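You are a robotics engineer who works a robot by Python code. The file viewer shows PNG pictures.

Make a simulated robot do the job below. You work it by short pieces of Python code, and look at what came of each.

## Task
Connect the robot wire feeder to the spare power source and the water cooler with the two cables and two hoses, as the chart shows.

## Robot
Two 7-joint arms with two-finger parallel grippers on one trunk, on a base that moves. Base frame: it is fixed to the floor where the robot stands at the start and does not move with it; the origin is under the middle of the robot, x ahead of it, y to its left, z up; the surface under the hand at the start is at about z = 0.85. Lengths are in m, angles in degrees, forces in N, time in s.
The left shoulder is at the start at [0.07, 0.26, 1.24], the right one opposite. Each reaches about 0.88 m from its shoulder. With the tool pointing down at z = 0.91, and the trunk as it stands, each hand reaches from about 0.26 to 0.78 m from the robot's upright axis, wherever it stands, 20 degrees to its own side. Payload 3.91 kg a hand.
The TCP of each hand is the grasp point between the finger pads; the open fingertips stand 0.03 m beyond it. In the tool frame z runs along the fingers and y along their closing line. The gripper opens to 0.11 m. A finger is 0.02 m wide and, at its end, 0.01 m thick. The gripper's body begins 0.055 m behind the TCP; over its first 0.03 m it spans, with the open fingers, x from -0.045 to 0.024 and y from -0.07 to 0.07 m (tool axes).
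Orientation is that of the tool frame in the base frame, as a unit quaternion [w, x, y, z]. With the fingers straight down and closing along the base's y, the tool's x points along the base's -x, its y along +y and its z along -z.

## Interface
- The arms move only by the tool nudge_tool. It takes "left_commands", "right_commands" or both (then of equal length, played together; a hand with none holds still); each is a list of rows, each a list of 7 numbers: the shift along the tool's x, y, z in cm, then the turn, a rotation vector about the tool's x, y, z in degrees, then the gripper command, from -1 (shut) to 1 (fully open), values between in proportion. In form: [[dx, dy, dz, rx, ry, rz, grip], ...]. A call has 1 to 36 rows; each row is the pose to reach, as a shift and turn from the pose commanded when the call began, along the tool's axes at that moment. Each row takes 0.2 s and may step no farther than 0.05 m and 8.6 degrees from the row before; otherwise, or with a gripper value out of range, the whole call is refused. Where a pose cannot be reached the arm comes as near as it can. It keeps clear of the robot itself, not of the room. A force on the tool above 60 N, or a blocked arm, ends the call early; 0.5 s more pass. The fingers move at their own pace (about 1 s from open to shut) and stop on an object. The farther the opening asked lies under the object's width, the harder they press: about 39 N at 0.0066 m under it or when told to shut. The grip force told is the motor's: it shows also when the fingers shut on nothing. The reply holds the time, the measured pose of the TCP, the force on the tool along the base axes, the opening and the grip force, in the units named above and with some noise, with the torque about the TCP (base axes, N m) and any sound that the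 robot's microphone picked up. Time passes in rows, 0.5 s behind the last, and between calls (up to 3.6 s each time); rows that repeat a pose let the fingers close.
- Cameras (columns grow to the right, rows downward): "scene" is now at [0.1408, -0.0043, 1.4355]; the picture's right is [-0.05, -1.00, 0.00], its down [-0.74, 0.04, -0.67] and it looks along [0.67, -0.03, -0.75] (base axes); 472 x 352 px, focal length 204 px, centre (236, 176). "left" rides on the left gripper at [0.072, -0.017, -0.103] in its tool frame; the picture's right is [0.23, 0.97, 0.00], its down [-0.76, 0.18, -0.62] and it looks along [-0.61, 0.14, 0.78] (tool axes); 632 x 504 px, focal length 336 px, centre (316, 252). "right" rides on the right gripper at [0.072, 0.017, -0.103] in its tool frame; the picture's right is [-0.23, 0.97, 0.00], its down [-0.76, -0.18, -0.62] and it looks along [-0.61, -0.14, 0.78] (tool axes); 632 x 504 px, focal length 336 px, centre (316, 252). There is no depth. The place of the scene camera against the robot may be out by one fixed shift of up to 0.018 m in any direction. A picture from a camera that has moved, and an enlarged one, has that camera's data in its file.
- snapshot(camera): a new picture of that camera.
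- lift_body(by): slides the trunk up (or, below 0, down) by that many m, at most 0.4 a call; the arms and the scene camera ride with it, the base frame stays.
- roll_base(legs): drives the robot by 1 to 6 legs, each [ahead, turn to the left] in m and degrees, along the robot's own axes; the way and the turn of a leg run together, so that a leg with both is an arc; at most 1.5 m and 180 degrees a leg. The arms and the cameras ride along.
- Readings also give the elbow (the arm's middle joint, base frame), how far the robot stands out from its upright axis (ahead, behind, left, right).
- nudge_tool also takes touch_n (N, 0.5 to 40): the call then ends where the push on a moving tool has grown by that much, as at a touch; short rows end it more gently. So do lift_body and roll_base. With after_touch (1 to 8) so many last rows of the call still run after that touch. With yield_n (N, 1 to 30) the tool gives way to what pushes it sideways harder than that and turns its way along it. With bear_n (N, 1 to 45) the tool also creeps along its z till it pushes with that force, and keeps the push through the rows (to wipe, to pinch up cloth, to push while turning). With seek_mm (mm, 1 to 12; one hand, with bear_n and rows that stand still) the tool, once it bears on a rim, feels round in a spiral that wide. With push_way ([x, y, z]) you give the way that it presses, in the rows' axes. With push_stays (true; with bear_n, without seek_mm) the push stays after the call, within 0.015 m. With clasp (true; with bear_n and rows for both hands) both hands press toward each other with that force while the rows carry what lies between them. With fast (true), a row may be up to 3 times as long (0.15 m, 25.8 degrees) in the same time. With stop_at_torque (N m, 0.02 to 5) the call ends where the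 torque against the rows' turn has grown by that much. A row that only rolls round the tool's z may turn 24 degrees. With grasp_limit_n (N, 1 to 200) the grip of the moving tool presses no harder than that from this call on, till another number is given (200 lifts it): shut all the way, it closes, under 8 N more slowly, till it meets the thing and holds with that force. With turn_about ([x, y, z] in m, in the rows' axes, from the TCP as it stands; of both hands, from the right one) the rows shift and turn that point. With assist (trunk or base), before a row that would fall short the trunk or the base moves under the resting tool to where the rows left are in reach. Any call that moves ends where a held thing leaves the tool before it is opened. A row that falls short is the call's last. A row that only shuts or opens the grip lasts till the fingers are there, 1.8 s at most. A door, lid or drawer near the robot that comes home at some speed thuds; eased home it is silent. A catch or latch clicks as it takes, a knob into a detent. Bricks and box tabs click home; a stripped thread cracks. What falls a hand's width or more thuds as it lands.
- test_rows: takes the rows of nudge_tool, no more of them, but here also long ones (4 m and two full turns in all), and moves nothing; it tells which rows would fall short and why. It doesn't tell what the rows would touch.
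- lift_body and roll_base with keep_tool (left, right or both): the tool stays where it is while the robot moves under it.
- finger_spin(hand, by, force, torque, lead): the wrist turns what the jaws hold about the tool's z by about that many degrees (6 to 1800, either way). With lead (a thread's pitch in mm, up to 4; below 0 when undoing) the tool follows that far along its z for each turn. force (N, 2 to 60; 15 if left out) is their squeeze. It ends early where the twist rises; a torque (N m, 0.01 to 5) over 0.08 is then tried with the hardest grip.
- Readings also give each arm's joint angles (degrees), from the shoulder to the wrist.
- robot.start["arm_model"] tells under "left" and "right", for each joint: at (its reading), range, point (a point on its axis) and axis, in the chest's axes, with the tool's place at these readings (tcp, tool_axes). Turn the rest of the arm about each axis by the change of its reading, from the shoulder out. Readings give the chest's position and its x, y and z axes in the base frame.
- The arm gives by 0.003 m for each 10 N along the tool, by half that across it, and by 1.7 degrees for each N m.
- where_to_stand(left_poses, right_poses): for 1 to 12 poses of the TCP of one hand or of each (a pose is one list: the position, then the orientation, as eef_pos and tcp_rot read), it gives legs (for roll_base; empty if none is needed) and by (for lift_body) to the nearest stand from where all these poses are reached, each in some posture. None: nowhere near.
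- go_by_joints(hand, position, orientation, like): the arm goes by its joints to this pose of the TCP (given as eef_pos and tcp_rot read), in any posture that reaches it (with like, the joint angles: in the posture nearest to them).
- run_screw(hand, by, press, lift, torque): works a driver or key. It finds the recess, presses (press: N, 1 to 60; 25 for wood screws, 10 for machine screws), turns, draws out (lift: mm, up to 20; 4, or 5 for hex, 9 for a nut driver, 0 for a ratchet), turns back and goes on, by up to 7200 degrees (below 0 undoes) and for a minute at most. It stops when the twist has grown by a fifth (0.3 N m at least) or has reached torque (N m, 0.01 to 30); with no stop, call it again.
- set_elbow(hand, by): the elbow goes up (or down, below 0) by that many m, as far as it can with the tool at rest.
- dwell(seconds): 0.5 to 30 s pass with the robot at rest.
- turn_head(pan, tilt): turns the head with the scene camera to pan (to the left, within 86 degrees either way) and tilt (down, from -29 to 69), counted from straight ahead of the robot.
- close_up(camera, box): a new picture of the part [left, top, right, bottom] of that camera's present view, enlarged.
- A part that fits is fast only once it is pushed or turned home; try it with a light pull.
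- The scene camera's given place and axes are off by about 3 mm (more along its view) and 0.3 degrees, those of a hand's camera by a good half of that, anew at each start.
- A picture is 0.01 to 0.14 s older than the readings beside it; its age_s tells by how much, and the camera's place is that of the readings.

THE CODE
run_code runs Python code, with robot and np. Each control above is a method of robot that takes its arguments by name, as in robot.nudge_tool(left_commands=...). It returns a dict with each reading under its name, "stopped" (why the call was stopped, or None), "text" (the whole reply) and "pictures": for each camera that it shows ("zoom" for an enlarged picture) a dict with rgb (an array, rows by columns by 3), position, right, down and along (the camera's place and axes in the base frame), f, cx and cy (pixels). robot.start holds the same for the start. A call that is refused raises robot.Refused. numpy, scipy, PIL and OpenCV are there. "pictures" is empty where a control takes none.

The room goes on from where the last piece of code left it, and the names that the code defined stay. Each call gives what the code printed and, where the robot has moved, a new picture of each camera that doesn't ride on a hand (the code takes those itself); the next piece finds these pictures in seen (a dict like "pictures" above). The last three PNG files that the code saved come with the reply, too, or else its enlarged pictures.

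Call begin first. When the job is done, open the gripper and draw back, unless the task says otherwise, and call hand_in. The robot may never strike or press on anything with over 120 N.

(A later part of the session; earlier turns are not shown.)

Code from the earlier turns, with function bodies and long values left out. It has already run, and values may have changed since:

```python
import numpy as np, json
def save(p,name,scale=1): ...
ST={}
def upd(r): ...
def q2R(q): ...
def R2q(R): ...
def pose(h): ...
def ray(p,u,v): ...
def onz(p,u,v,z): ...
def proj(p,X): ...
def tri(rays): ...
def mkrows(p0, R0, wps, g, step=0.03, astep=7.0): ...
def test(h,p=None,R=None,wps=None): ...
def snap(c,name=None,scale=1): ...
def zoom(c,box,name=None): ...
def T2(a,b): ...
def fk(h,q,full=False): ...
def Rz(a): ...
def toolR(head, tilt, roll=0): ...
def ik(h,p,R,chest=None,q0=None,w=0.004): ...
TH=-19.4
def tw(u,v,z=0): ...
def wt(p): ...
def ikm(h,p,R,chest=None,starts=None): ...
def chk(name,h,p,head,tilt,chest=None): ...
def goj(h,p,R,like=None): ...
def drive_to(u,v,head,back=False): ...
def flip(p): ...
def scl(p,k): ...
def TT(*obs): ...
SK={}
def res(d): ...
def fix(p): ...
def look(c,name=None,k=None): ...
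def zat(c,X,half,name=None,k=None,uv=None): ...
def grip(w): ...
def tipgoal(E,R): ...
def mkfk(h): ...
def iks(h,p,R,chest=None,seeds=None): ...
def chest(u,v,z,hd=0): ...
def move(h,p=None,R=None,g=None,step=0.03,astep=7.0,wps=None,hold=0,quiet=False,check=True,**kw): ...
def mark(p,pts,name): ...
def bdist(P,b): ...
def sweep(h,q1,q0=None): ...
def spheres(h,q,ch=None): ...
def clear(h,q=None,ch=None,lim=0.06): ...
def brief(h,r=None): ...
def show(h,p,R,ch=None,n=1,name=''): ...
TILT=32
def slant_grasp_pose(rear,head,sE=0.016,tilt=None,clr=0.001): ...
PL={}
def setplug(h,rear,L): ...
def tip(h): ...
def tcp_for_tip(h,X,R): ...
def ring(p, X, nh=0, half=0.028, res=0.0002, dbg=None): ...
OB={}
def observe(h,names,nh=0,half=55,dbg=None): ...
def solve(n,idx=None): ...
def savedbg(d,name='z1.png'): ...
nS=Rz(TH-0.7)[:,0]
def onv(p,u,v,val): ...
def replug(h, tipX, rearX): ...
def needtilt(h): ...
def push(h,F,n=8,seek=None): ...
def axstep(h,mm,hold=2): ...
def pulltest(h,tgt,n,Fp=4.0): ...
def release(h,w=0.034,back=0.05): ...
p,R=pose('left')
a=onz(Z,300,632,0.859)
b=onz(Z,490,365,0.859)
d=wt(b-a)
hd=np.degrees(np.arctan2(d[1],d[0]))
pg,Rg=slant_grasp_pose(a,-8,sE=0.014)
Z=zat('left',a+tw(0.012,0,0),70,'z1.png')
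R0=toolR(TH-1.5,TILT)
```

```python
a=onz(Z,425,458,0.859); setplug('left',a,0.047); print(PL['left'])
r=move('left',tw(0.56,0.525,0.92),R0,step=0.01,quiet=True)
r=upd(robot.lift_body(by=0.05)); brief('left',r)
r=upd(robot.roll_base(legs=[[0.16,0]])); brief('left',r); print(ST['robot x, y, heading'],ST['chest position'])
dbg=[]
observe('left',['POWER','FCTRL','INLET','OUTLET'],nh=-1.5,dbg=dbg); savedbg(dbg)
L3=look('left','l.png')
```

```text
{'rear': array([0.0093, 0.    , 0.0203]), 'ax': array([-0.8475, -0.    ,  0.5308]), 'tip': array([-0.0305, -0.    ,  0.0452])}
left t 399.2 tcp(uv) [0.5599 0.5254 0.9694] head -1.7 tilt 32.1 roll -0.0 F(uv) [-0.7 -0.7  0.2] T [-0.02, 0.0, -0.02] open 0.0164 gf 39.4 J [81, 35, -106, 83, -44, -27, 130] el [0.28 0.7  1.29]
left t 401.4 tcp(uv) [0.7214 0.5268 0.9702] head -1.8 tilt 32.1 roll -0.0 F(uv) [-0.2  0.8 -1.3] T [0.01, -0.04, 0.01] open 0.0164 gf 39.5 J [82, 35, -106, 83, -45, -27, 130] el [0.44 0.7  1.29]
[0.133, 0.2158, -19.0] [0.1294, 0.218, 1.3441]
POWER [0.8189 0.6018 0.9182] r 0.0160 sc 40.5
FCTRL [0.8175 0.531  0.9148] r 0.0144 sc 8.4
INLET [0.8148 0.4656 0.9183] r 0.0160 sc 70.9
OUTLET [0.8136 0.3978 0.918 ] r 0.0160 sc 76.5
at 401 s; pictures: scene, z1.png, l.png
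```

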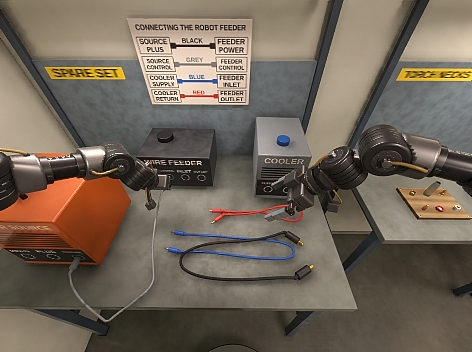

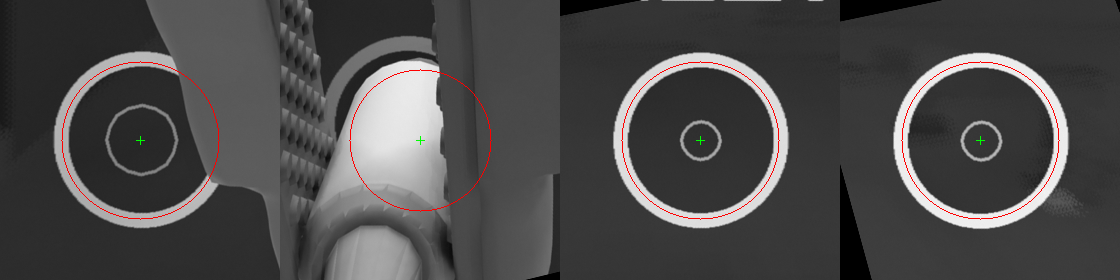

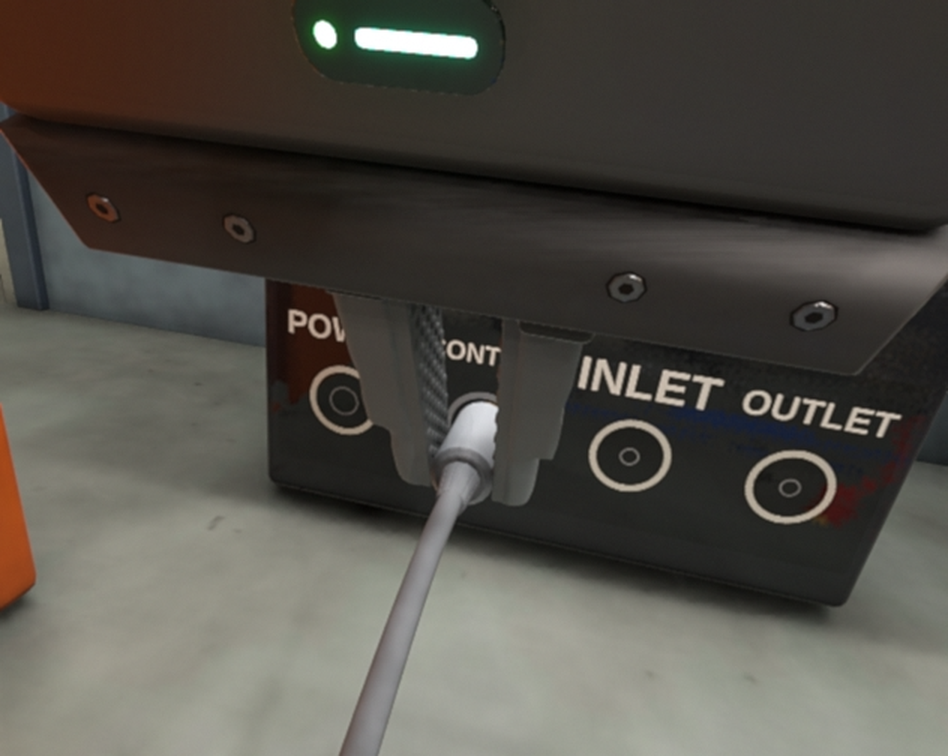

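```python
OB['FCTRL']=[]
r=move('left',tw(0.735,0.43,0.955),R0,step=0.015,quiet=True)
observe('left',['POWER','FCTRL','OUTLET'],nh=-1.5,dbg=dbg)
r=move('left',tw(0.735,0.50,1.02),R0,step=0.015,quiet=True)
observe('left',['POWER','FCTRL','INLET','OUTLET'],nh=-1.5,dbg=dbg); savedbg(dbg[4:])
for n in('POWER','FCTRL','INLET','OUTLET'): solve(n)
P=np.array([wt(SK[n]) for n in('POWER','FCTRL','INLET','OUTLET')]); k=np.polyfit(P[:,1],P[:,0],1); print('heading',-np.degrees(np.arctan(k[0])),np.diff(P[:,1]))
```

```text
POWER [0.8188 0.5972 0.9182] r 0.0160 sc 48.1
FCTRL [0.8174 0.5294 0.918 ] r 0.0160 sc 28.9
OUTLET [0.8135 0.393  0.918 ] r 0.0160 sc 39.6
POWER [0.8188 0.5996 0.9214] r 0.0160 sc 56.7
FCTRL [0.8175 0.5316 0.9204] r 0.0164 sc 14.9
INLET [0.8148 0.4646 0.9211] r 0.0160 sc 73.4
OUTLET [0.8136 0.397  0.9204] r 0.0160 sc 74.2
POWER [0.8281 0.6054 0.9142] [0.3 0.2 0.4]
FCTRL [0.8243 0.5332 0.9151] [0.1 0.1]
INLET [0.8246 0.4634 0.9137] [0.1 0.1]
OUTLET [0.8237 0.3921 0.9131] [0.1 0.5 0.4]
heading -1.0430426264219 [-0.0722 -0.0698 -0.0713]
at 405 s; pictures: scene, z1.png
```

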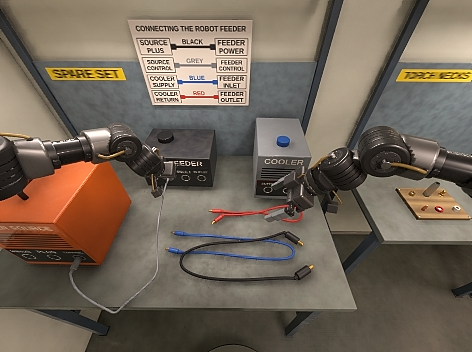

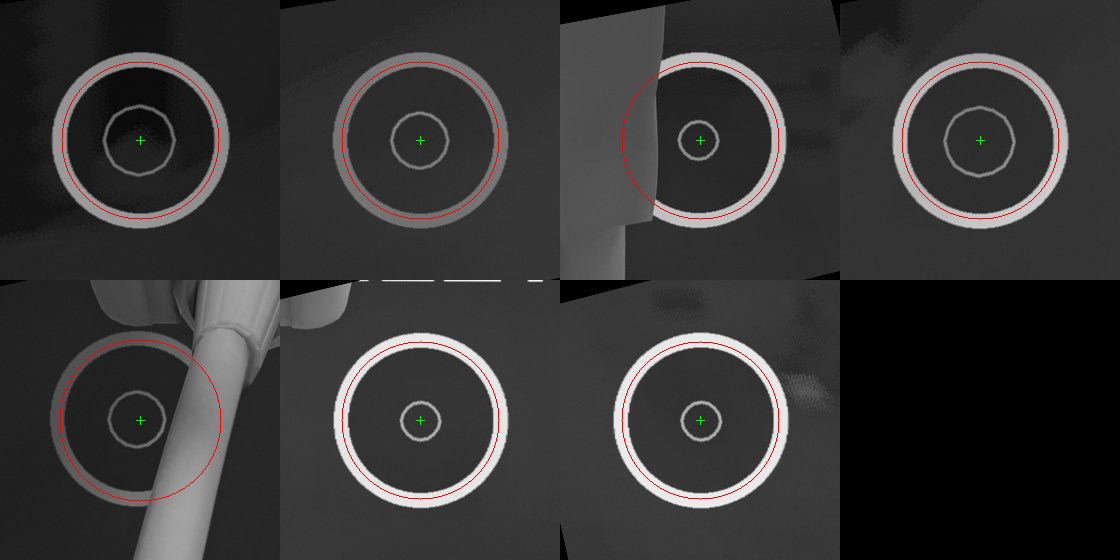

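```python
nF=Rz(TH-1.2)[:,0]; Rs=toolR(TH-1.2,TILT)
tgt=tw(0.822,0.5328,0.9165)
r=move('left',wps=[(tcp_for_tip('left',tgt-nF*0.035,Rs),Rs),(tcp_for_tip('left',tgt-nF*0.012,Rs),Rs)],step=0.008,touch_n=4,hold=2)
print(wt(tip('left')))
r=move('right',tw(0.68,0.27,0.99),toolR(TH+66,42))
Zr=zat('right',tgt-nF*0.025,53,'z1.png'); Zl=zat('left',tgt,70,'z2.png')
```

```text
left t 410.0 tcp(uv) [0.7609 0.5336 0.9394] head -1.4 tilt 32.0 roll 0.1 F(uv) [ 0.3 -0.1 -0.8] T [-0.02, -0.01, 0.03] open 0.0163 gf 38.9 J [78, 30, -106, 68, -40, -21, 123] el [0.46 0.67 1.27]
  > left_mean force: [-0.09, -0.02, -0.27]
  clear {'feeder': ('block', 0.047)}
[0.8107 0.5324 0.9172]
right t 412.3 tcp(uv) [0.6804 0.2711 0.9899] head 66.0 tilt 42.1 roll -0.1 F(uv) [-0.7 -0.1  0.1] T [0.02, -0.04, -0.03] open 0.1098 gf 0.0 J [73, 16, -92, 76, -38, -6, 75] el [ 0.48 -0.08  1.24]
  clear {'cooler': ('bodyR', 0.026)}
at 412 s; pictures: scene, z1.png, z2.png
```

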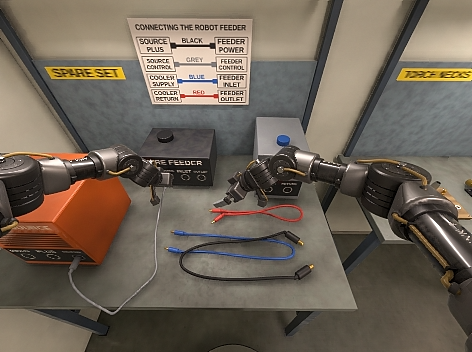

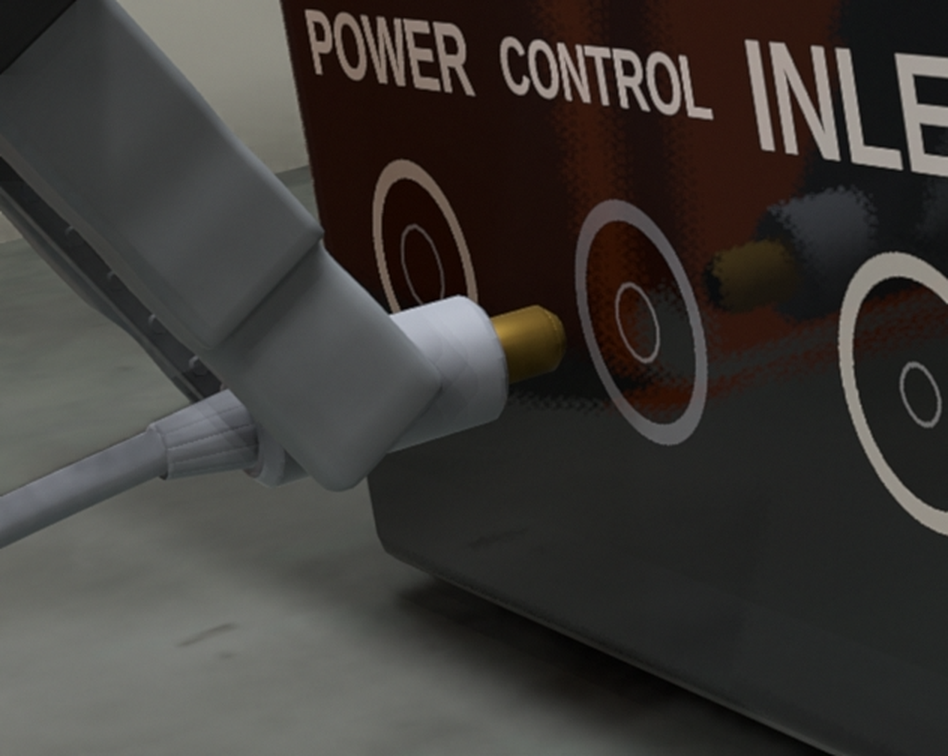

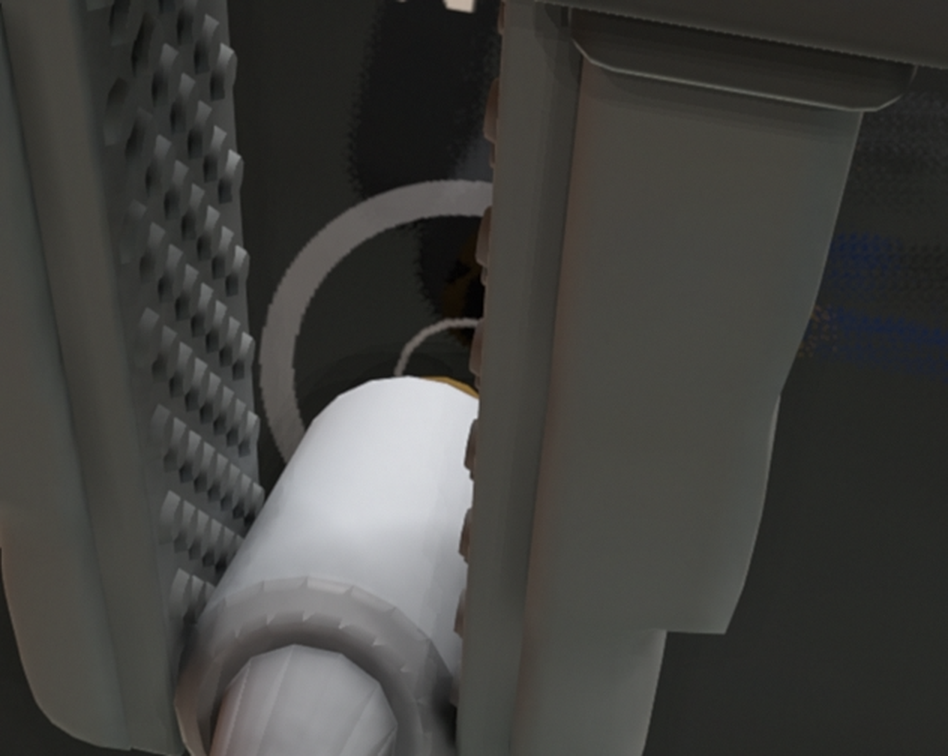

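```python
vv=wt(tip('left'))[1]
for n,uv in(('tip',(553,336)),('front',(480,355)),('swivel',(156,451))): print(n,wt(onv(Zr,*uv,vv)))
sx=onv(Zr,638,322,0.5328); print('socket',wt(sx)); print(wt(tip('left')))
```

```text
tip [0.8092 0.5321 0.9193]
front [0.7974 0.5321 0.9197]
swivel [0.7487 0.5321 0.9198]
socket [0.8236 0.5328 0.9174]
[0.8104 0.5321 0.9173]
at 412 s; pictures: none, as the robot has not moved
```

```python
def settle(h,X,R,tol=0.0005,n=4):
    for i in range(n):
        r=move(h,tcp_for_tip(h,X,R),R,step=0.003,touch_n=4,hold=2,quiet=True,check=(i==0))
        e=tip(h)-X
        if np.linalg.norm(e)<tol or r.get('stopped'): break
    print('settled',i,np.round(wt(e)*1000,1))
def insert(h,tgt,n,R,depth,F0=6):
    p,Rn=pose(h); 
    r=move(h,p+n*((tgt-tip(h))@n+depth+0.002),Rn,step=0.001,touch_n=F0); print('tip-tgt',np.round(wt(tip(h)-tgt)*1000,1)); return r
replug('left',onv(Zr,553,336,vv),onv(Zr,156,451,vv)); tgt=sx
Rs=toolR(TH-1.2,needtilt('left'))
settle('left',tgt-nF*0.004,Rs)
r=insert('left',tgt,nF,Rs,0.012)
Zr=zat('right',tgt-nF*0.025,53,'z1.png')
```

```text
{'tip': array([-0.0306,  0.    ,  0.0429]), 'rear': array([0.0205, 0.    , 0.0104]), 'ax': array([-0.8435,  0.    ,  0.5372])} tilt needed 32.49252831522952
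settled 3 [0.  0.6 1.6]
left t 419.5 tcp(uv) [0.7792 0.5329 0.9389] head -1.6 tilt 32.3 roll -0.0 F(uv) [-0.8 -0.3 -0.6] T [-0.01, -0.02, -0.05] open 0.0163 gf 38.6 J [78, 27, -106, 61, -39, -17, 120] el [0.46 0.66 1.26]
  STOPPED: stopped in row 14 (left hand): the force on the tool changed by as much as was asked; the commanded pose now lies on the row's line, as far along as the tool got
  clear {'feeder': ('block', 0.027)}
tip-tgt [ 4.4 -1.3  1.5]
at 419 s; pictures: scene, z1.png
```

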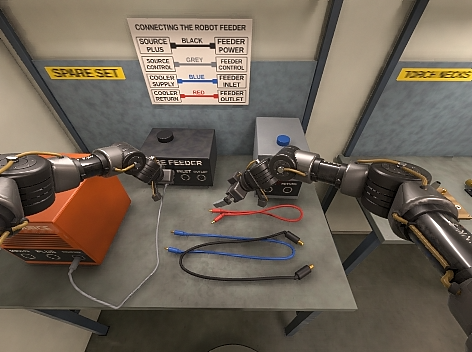

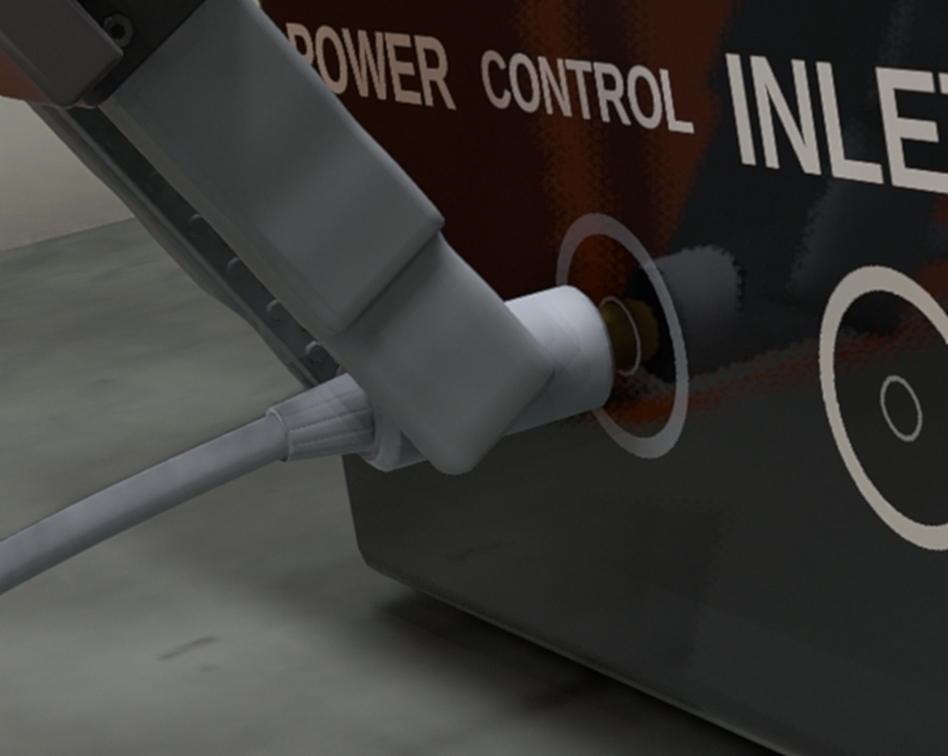

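```python
r=push('left',18); print(np.round(wt(tip('left')-tgt)*1000,1))
def pulltest(h,tgt,n,Fp=4.0):
    D0=(tip(h)-tgt)@n
    p,R=pose(h); f=float(np.array(ST[h+'_wrist_force'])@(R@PL[h]['ax']))
    for i in range(10):
        st=-np.clip((Fp+0.5-f)/1.9*0.8,0.5,4.0)
        f,F,r=axstep(h,st)
        hd=[l for l in r['text'].split('\n') if 'heard' in l]; dep=(tip(h)-tgt)@n
        print('  pull %.1f'%f,'F',np.round(wt(F),1),'depth %.1f'%(dep*1000),hd)
        if f>Fp or dep<D0-0.002: break
    if f>Fp: f2,F,r=axstep(h,f/1.9); print('  relaxed %.1f'%f2)
    return f>Fp and dep>D0-0.002
if 'snap' in r['text']: print('holds',pulltest('left',tgt,nF))
Zr=zat('right',tgt-nF*0.025,53,'z1.png')
```

```text
left t 421.5 tcp(uv) [0.7858 0.5329 0.9392] head -1.3 tilt 31.6 roll 0.1 F(uv) [-16.3  -0.7   2.1] T [0.01, 0.22, -0.03] open 0.0163 gf 39.3 J [78, 25, -105, 57, -40, -15, 119] el [0.46 0.65 1.26]
  > left_mean force: [-10.27, 2.5, 0.78]
  > heard: snap
  clear {'feeder': ('block', 0.02)}
[10.7 -1.   1.2]
  pull -9.6 F [-9.6 -1.6  0.6] depth 10.8 []
  pull -1.3 F [-1.3 -1.5  0.1] depth 10.8 []
  pull 2.9 F [ 2.9 -2.1 -0.5] depth 11.7 []
  pull 5.1 F [ 5.1 -2.  -0.8] depth 11.7 []
  relaxed 1.5
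holds True
at 425 s; pictures: scene, z1.png
```

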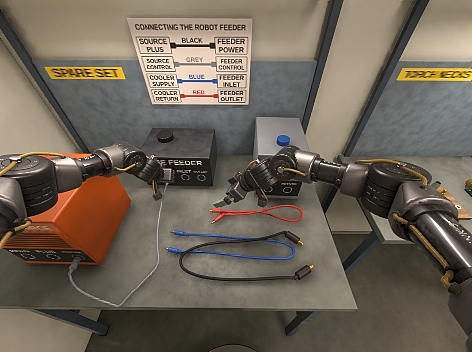

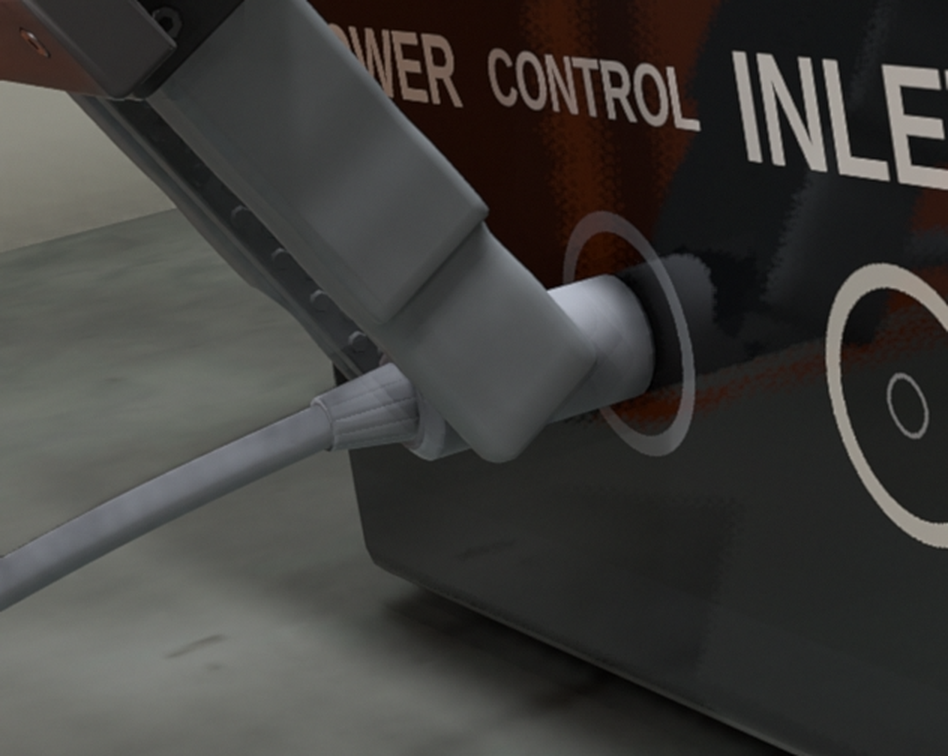

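```python
r=release('left',back=0.06)
Zr=zat('right',tgt-nF*0.025,70,'z1.png')
r=move('left',tw(0.60,0.48,1.08),toolR(TH-20,40),step=0.025)
r=move('right',tw(0.56,-0.12,1.12),toolR(TH+40,45),step=0.03)
s=zat('scene',tw(0.5,0.08,0.86),50,'s.png')
```

```text
left t 426.1 tcp(uv) [0.7857 0.5346 0.9372] head -1.4 tilt 32.6 roll 0.1 F(uv) [0.5 0.3 0. ] T [-0.01, -0.02, -0.02] open 0.0339 gf 0.0 J [77, 26, -105, 60, -39, -17, 119] el [0.46 0.65 1.26]
  > left_mean force: [0.4, -0.76, -0.09]
  clear {'feeder': ('block', 0.022)}
left t 429.0 tcp(uv) [0.7538 0.534  0.9887] head -1.4 tilt 32.6 roll 0.1 F(uv) [-0.6  0.5  0.7] T [-0.02, 0.0, -0.01] open 0.0339 gf 0.1 J [82, 33, -103, 76, -46, -23, 126] el [0.45 0.69 1.3 ]
left t 431.0 tcp(uv) [0.5985 0.4803 1.0806] head -20.0 tilt 39.9 roll -0.0 F(uv) [-0.9  0.3  0.5] T [0.0, -0.01, -0.01] open 0.0339 gf 0.0 J [90, 48, -102, 123, -52, -37, 134] el [0.39 0.77 1.34]
right t 434.7 tcp(uv) [ 0.5599 -0.119   1.119 ] head 40.2 tilt 45.0 roll -0.3 F(uv) [-0.9  0.4  0.3] T [-0.06, -0.01, -0.01] open 0.1098 gf 0.1 J [77, 79, -83, 120, -42, -4, 87] el [ 0.23 -0.38  1.32]
at 435 s; pictures: scene, z1.png, s.png
```

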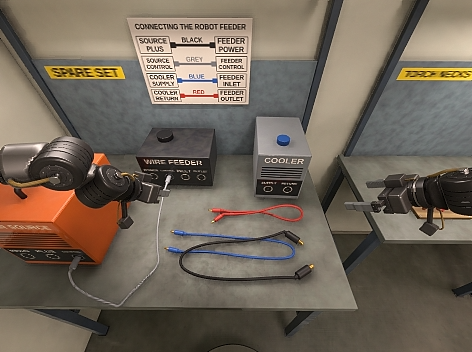

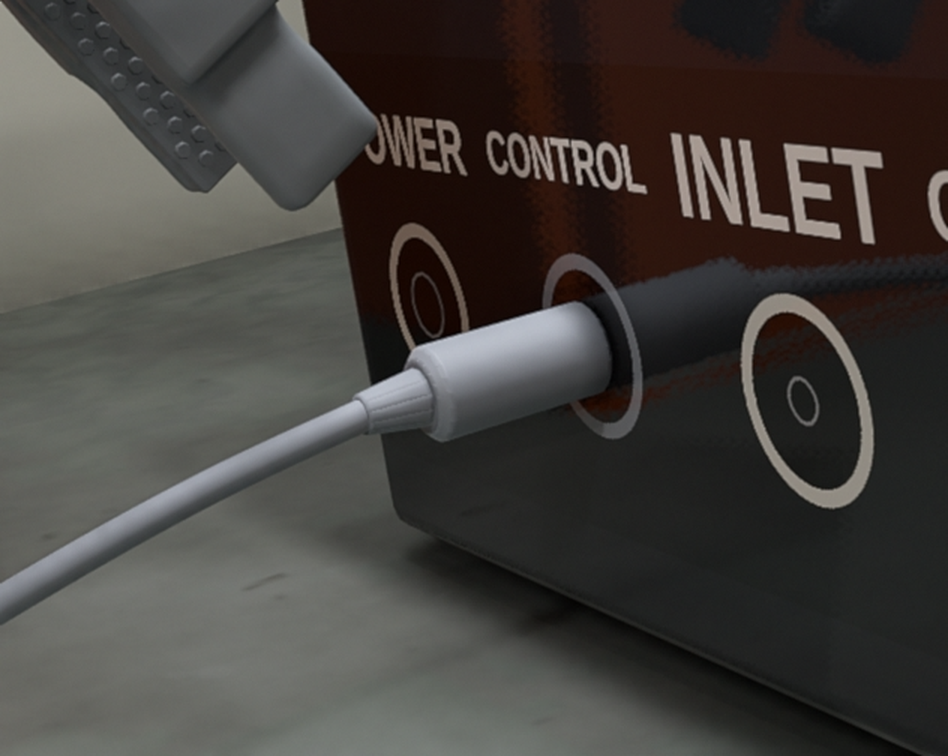

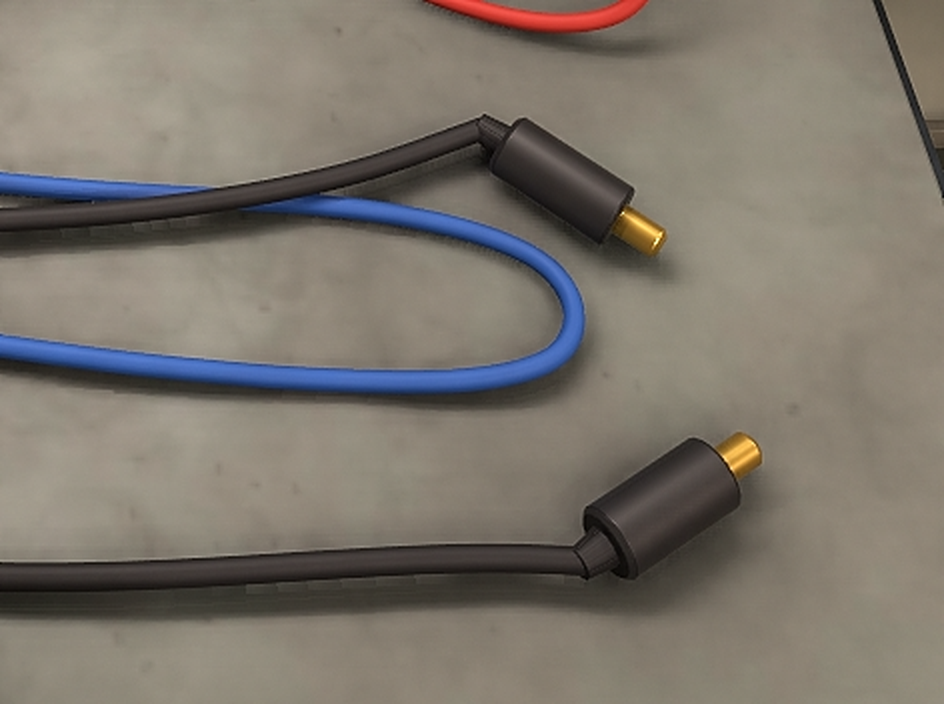

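```python
a=onz(s,610,541,0.863);b=onz(s,716,467,0.863);c=onz(s,752,444,0.863); d=wt(b-a); hd=np.degrees(np.arctan2(d[1],d[0])); print(wt(a),wt(b),wt(c),hd,np.linalg.norm(d),np.linalg.norm(c-b),'dia',90*((a-s['position'])@s['along'])/s['f'])
a1=onz(s,508,145,0.863);b1=onz(s,617,216,0.863); d=wt(b1-a1); print(wt(a1),np.degrees(np.arctan2(d[1],d[0])))
pg,Rg=slant_grasp_pose(a,hd,sE=0.02)
for u0,zc in((0.05,1.35),(-0.03,1.35),(-0.11,1.35),(-0.11,1.28),(-0.03,1.28)):
    print(u0,zc); show('left',pg,Rg,chest(u0,0.25,zc))
```

```text
[0.4333 0.0436 0.863 ] [0.458  0.0018 0.863 ] [ 0.466  -0.0127  0.863 ] -59.376103313044624 0.048610619851099185 0.01657345272971318 dia 0.03044022994173476
[0.5811 0.0533 0.863 ] -129.00270086273304
0.05 1.35
 left m3 [ 39.  -9. -78.  79. -44. -56.  71.] el [0.36 0.42 1.07] {}
-0.03 1.35
 left m1 [ 49. -11. -81.  65. -43. -42.  72.] el [0.32 0.41 1.12] {}
-0.11 1.35
 left none
-0.11 1.28
 left none
-0.03 1.28
 left m1 [ 59. -11. -82.  74. -55. -41.  91.] el [0.35 0.41 1.09] {}
at 435 s; pictures: none, as the robot has not moved
```

```python
for u0,zc,hh in((0.055,1.345,-30),(-0.03,1.345,-30),(-0.03,1.345,-45),(-0.08,1.345,-35)):
    print(u0,zc,hh); show('left',pg,Rg,chest(u0,0.25,zc,hh)); show('left',pg+[0,0,0.15],Rg,chest(u0,0.25,zc,hh))
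```

```text
0.055 1.345 -30
 left m28 [ 53.  16. -92. 106. -54. -62. 124.] el [0.54 0.35 1.12] {}
 left none
-0.03 1.345 -30
 left m34 [ 51.  22. -83.  98. -47. -53. 105.] el [0.46 0.4  1.12] {}
 left m20 [  89.   17. -106.  116.  -61.  -37.  152.] el [0.52 0.33 1.33] {}
-0.03 1.345 -45
 left m33 [ 41.  38. -73. 111. -48. -60. 110.] el [0.5  0.38 1.11] {}
 left m3 [ 82.  34. -97. 130. -79. -44. 169.] el [0.57 0.28 1.29] {}
-0.08 1.345 -35
 left m42 [ 55.  30. -87.  97. -42. -46. 105.] el [0.45 0.39 1.15] {}
 left m28 [  90.   28. -109.  114.  -55.  -34.  144.] el [0.5  0.35 1.34] {}
at 435 s; pictures: none, as the robot has not moved
```

```python
r=upd(robot.roll_base(legs=[[-0.135,0],[0,-30]])); brief('left',r); print(ST['robot x, y, heading'])
r=upd(robot.turn_head(pan=30,tilt=45))
r=move('left',wps=[(pg+[0,0,0.13],Rg),(pg+[0,0,0.04],Rg)],g=grip(0.048),step=0.02)
Z=zat('left',a+Rz(TH+hd)[:,0]*0.02,80,'z1.png')
```

```text
left t 437.6 tcp(uv) [0.5082 0.1769 1.0804] head -49.9 tilt 39.8 roll 0.1 F(uv) [ 0.5 -0.3 -1. ] T [0.0, 0.03, 0.01] open 0.0339 gf 0.0 J [90, 48, -102, 123, -52, -37, 134] el [0.47 0.53 1.34]
[0.0058, 0.2615, -49.0]
left t 442.2 tcp(uv) [0.4336 0.0372 0.9221] head -59.5 tilt 31.8 roll 0.0 F(uv) [ 0.1  0.9 -0.2] T [0.03, 0.02, -0.03] open 0.0481 gf 0.1 J [75, 21, -107, 98, -41, -38, 122] el [0.46 0.36 1.24]
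at 442 s; pictures: scene, z1.png
```

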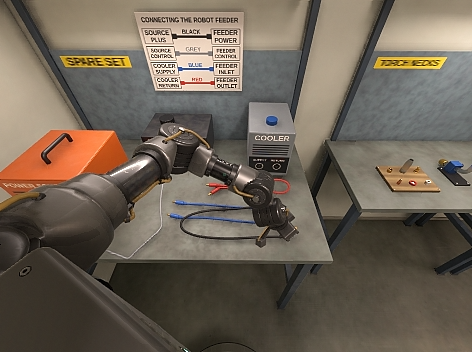

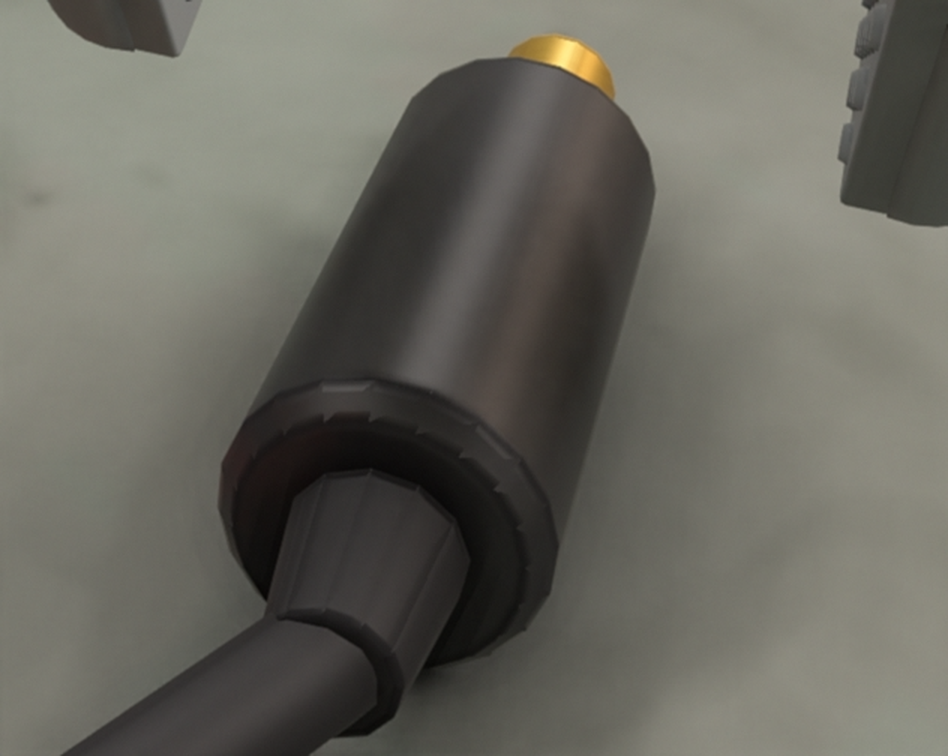

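```python
a=onz(Z,388,524,0.864);b=onz(Z,525,178,0.864); d=wt(b-a); hd=np.degrees(np.arctan2(d[1],d[0])); print(wt(a),wt(b),np.linalg.norm(d),hd,'dia',342*((a-Z['position'])@Z['along'])/Z['f'])
pg,Rg=slant_grasp_pose(a,hd,sE=0.021,clr=0.002)
r=move('left',pg+[0,0,0.012],Rg,step=0.008,quiet=True)
r=move('left',pg,Rg,step=0.003,touch_n=3)
r=move('left',g=-1,grasp_limit_n=200,hold=2)
Z=zat('left',a+Rz(TH+hd)[:,0]*0.02,80,'z1.png')
```

```text
[0.4359 0.0433 0.864 ] [0.4587 0.0036 0.864 ] 0.04579047183777731 -60.117612444542935 dia 0.024814532637052238
left t 445.1 tcp(uv) [0.438  0.037  0.8818] head -60.3 tilt 31.8 roll 0.1 F(uv) [-0.4  0.4 -0.2] T [0.03, 0.02, 0.01] open 0.0481 gf 0.1 J [71, 21, -110, 92, -33, -36, 115] el [0.45 0.37 1.21]
left t 446.2 tcp(uv) [0.438  0.0369 0.8816] head -60.3 tilt 31.8 roll 0.1 F(uv) [-0.3  0.2 -0.8] T [-0.01, 0.0, 0.01] open 0.0242 gf 39.5 J [71, 21, -110, 92, -33, -36, 115] el [0.45 0.37 1.21]
  > left_mean force: [-0.33, 0.28, 0.17]
at 446 s; pictures: scene, z1.png
```

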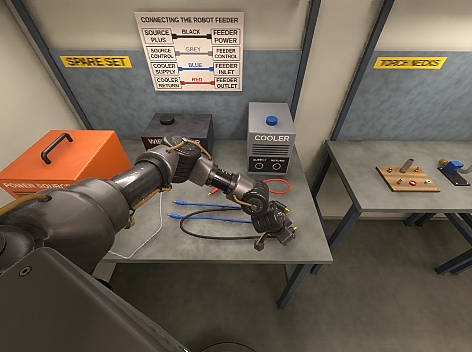

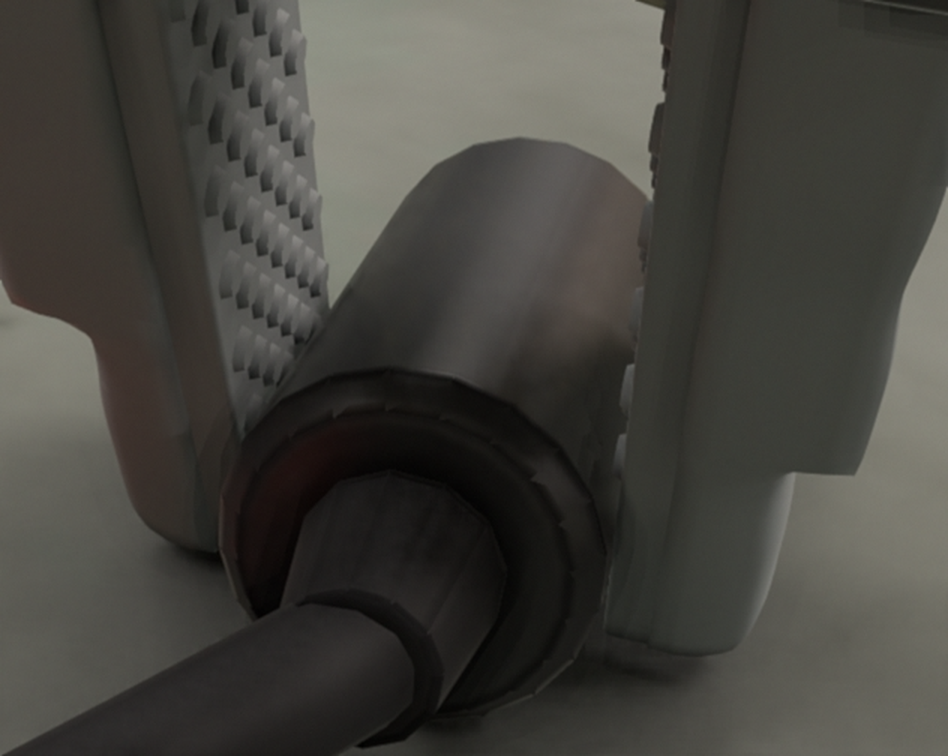

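```python
a=onz(Z,415,543,0.863); setplug('left',a,0.066); print(PL['left'])
r=move('left',wps=[(tw(0.44,0.04,0.92),Rg),(tw(0.44,0.08,1.05),toolR(TH-60,42)),(tw(0.44,0.16,1.17),toolR(TH-60,55))],step=0.012,astep=3)
s=look('scene','s.png');R2=look('right','r.png')
```

```text
{'rear': array([0.017 , 0.    , 0.0113]), 'ax': array([-0.8496, -0.    ,  0.5274]), 'tip': array([-0.0391, -0.    ,  0.0462])}
left t 452.5 tcp(uv) [0.4406 0.1615 1.1707] head -60.0 tilt 55.3 roll -0.2 F(uv) [-0.9 -0.   0. ] T [0.01, 0.02, -0.02] open 0.0242 gf 39.1 J [95, 52, -99, 140, -45, -45, 130] el [0.46 0.56 1.36]
at 453 s; pictures: scene, s.png, r.png
```

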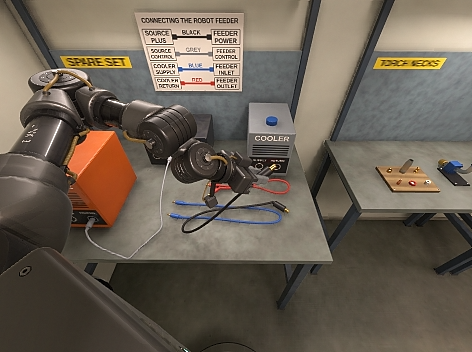

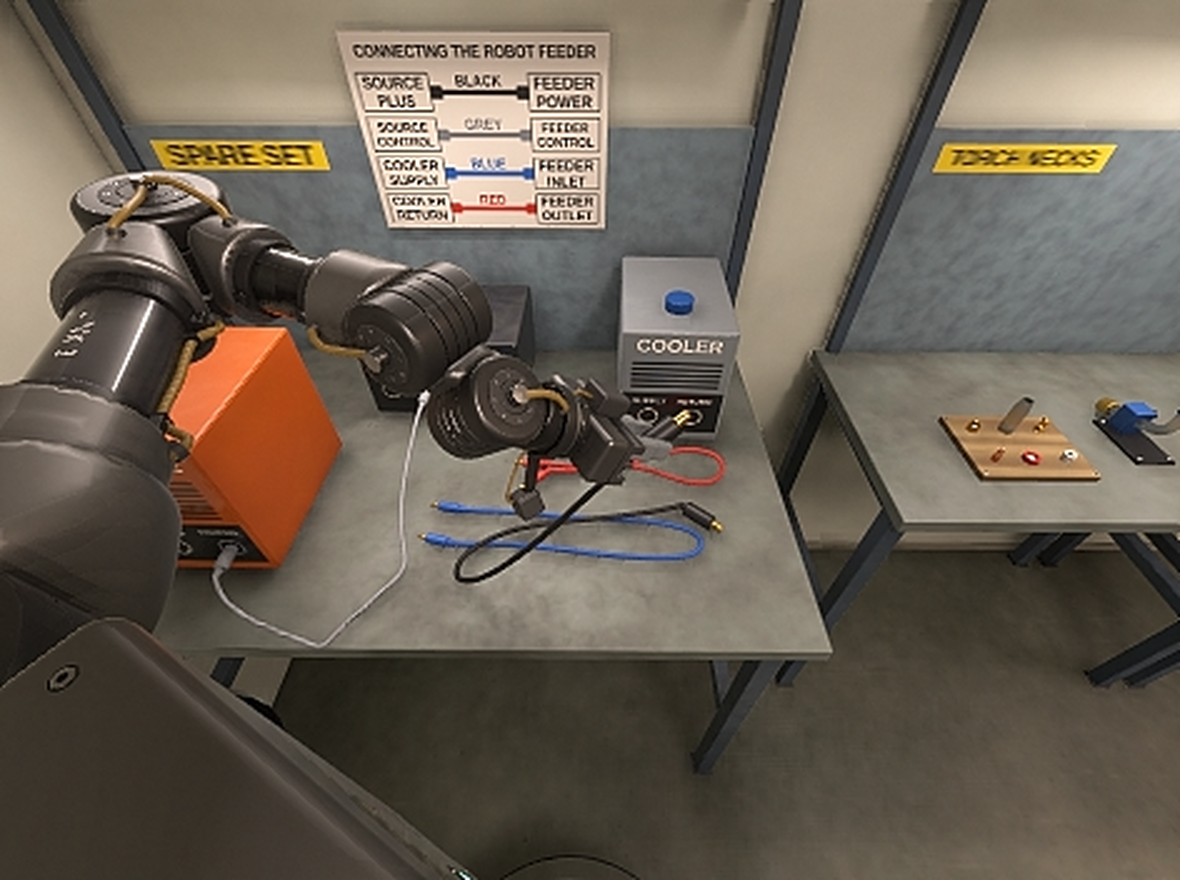

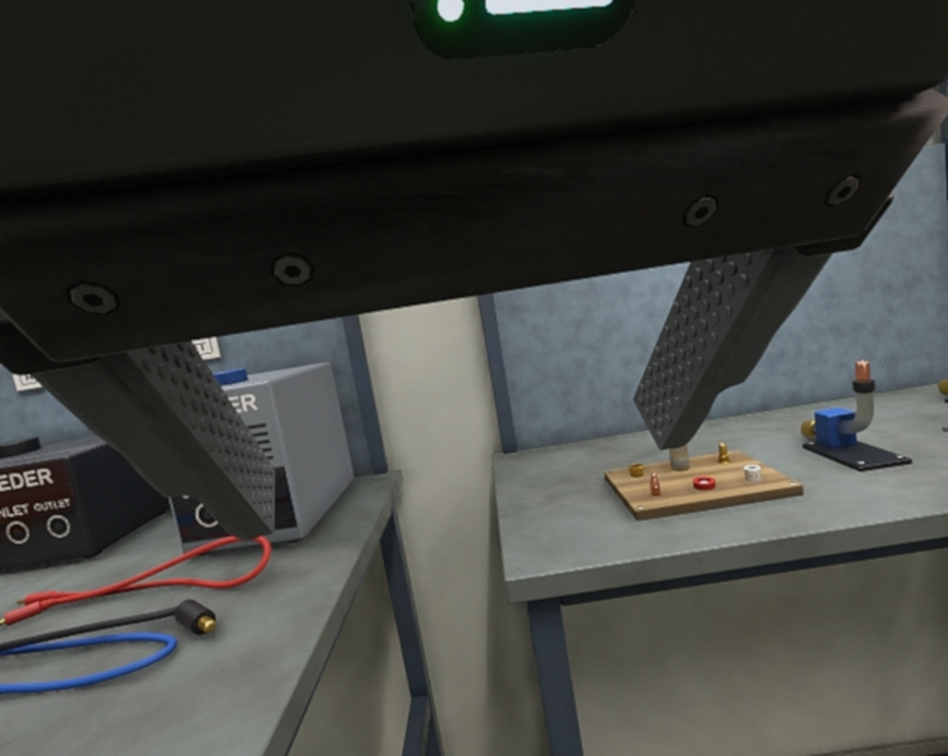

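```python
r=upd(robot.roll_base(legs=[[0,30],[-0.03,0]])); brief('left',r); print(ST['robot x, y, heading'])
r=upd(robot.turn_head(pan=12,tilt=45))
r=move('left',tw(0.36,0.62,1.12),toolR(TH-15,45),step=0.012,astep=3)
s=look('scene','s.png');L3=look('left','l.png')
```

```text
left t 455.5 tcp(uv) [0.3849 0.4349 1.1696] head -30.1 tilt 55.1 roll -0.3 F(uv) [ 0.4 -1.1 -0.2] T [0.04, 0.01, -0.03] open 0.0242 gf 38.6 J [95, 52, -99, 140, -45, -45, 130] el [0.21 0.79 1.36]
[-0.0245, 0.2707, -19.1]
left t 460.8 tcp(uv) [0.3607 0.6197 1.1199] head -15.2 tilt 45.1 roll 0.4 F(uv) [ 0.2 -0.5 -0.8] T [0.04, -0.03, 0.02] open 0.0242 gf 39.0 J [90, 79, -98, 136, -45, -32, 117] el [0.05 0.87 1.34]
at 461 s; pictures: scene, s.png, l.png
```

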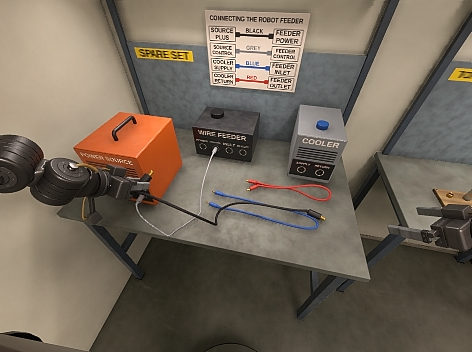

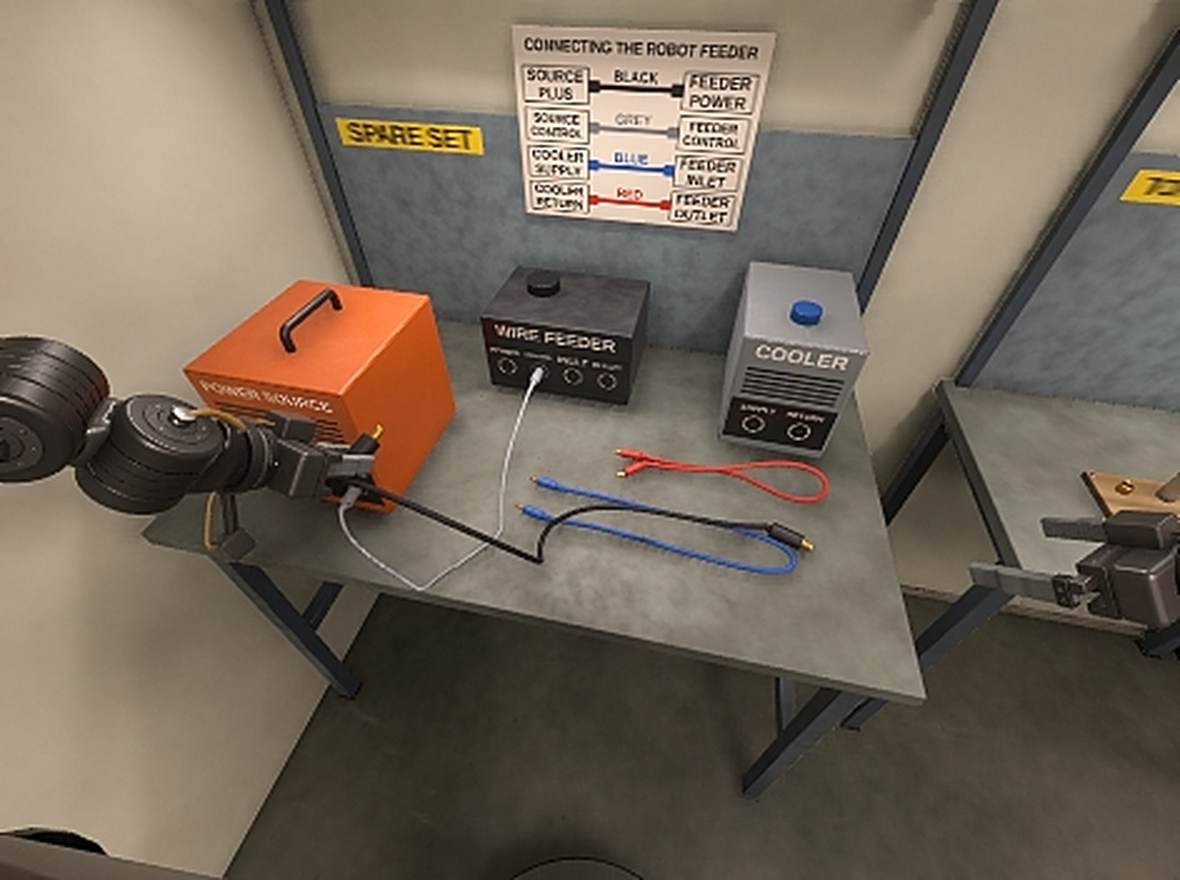

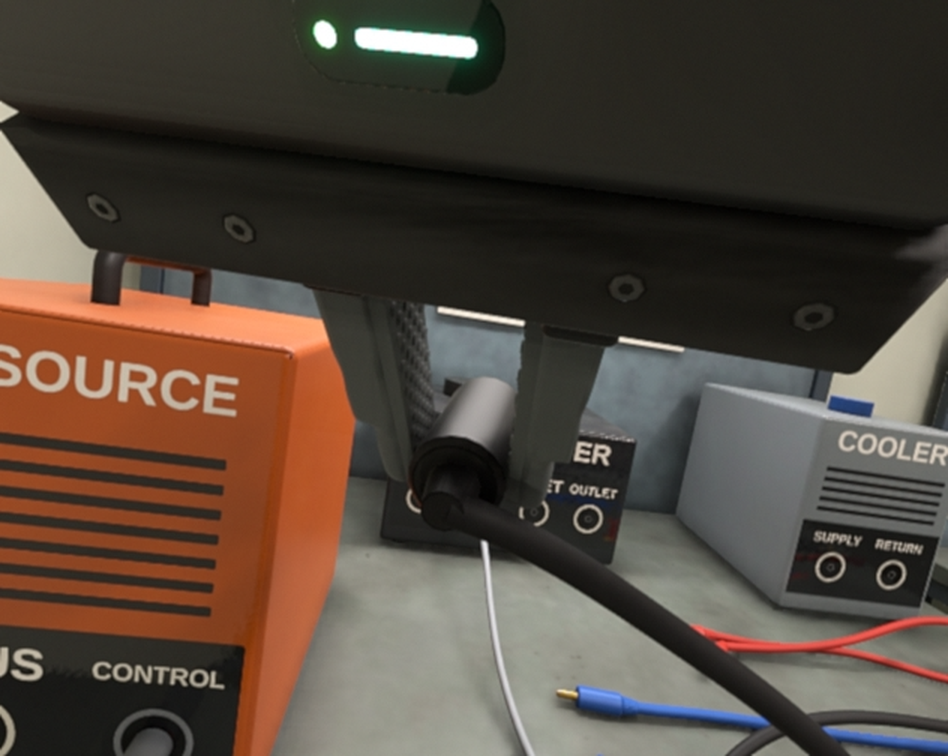

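```python
Rs=toolR(TH-0.7,needtilt('left'))
tgt=tw(0.4685,0.8135,0.9165)
r=move('left',wps=[(tcp_for_tip('left',tgt-nS*0.05+[0,0,0.08],Rs),Rs),(tcp_for_tip('left',tgt-nS*0.03+[0,0,0.005],Rs),Rs)],step=0.01,astep=3)
r=move('left',tcp_for_tip('left',tgt-nS*0.012,Rs),Rs,step=0.004,touch_n=5,hold=2); print(wt(tip('left')))
r=move('right',wps=[(tw(0.38,0.05,1.10),toolR(TH+65,42)),(tw(0.36,0.34,1.03),toolR(TH+82,38))],step=0.03)
Zr=zat('right',tgt-nS*0.03,53,'z1.png'); Zl=zat('left',tgt,70,'z2.png')
```

```text
left t 467.4 tcp(uv) [0.3799 0.8157 0.9397] head -0.9 tilt 31.8 roll -0.5 F(uv) [-0.7 -0.1 -0.1] T [0.0, 0.02, -0.04] open 0.0242 gf 38.7 J [77, 77, -114, 96, -22, -13, 100] el [0.06 0.88 1.31]
left t 469.0 tcp(uv) [0.3992 0.8116 0.9343] head -0.4 tilt 31.6 roll -0.0 F(uv) [-0.9 -0.3 -1.2] T [0.03, -0.01, 0.02] open 0.0242 gf 38.9 J [76, 74, -113, 92, -23, -13, 102] el [0.08 0.87 1.3 ]
  > left_mean force: [-0.42, 0.14, -0.99]
[0.4567 0.8112 0.9154]
right t 472.9 tcp(uv) [0.3596 0.3376 1.0298] head 82.0 tilt 38.0 roll 0.0 F(uv) [-0.1  0.5  1.1] T [0.02, -0.04, 0.02] open 0.1098 gf 0.0 J [76, 12, -92, 100, -49, -15, 86] el [ 0.32 -0.06  1.25]
at 473 s; pictures: scene, z1.png, z2.png
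```

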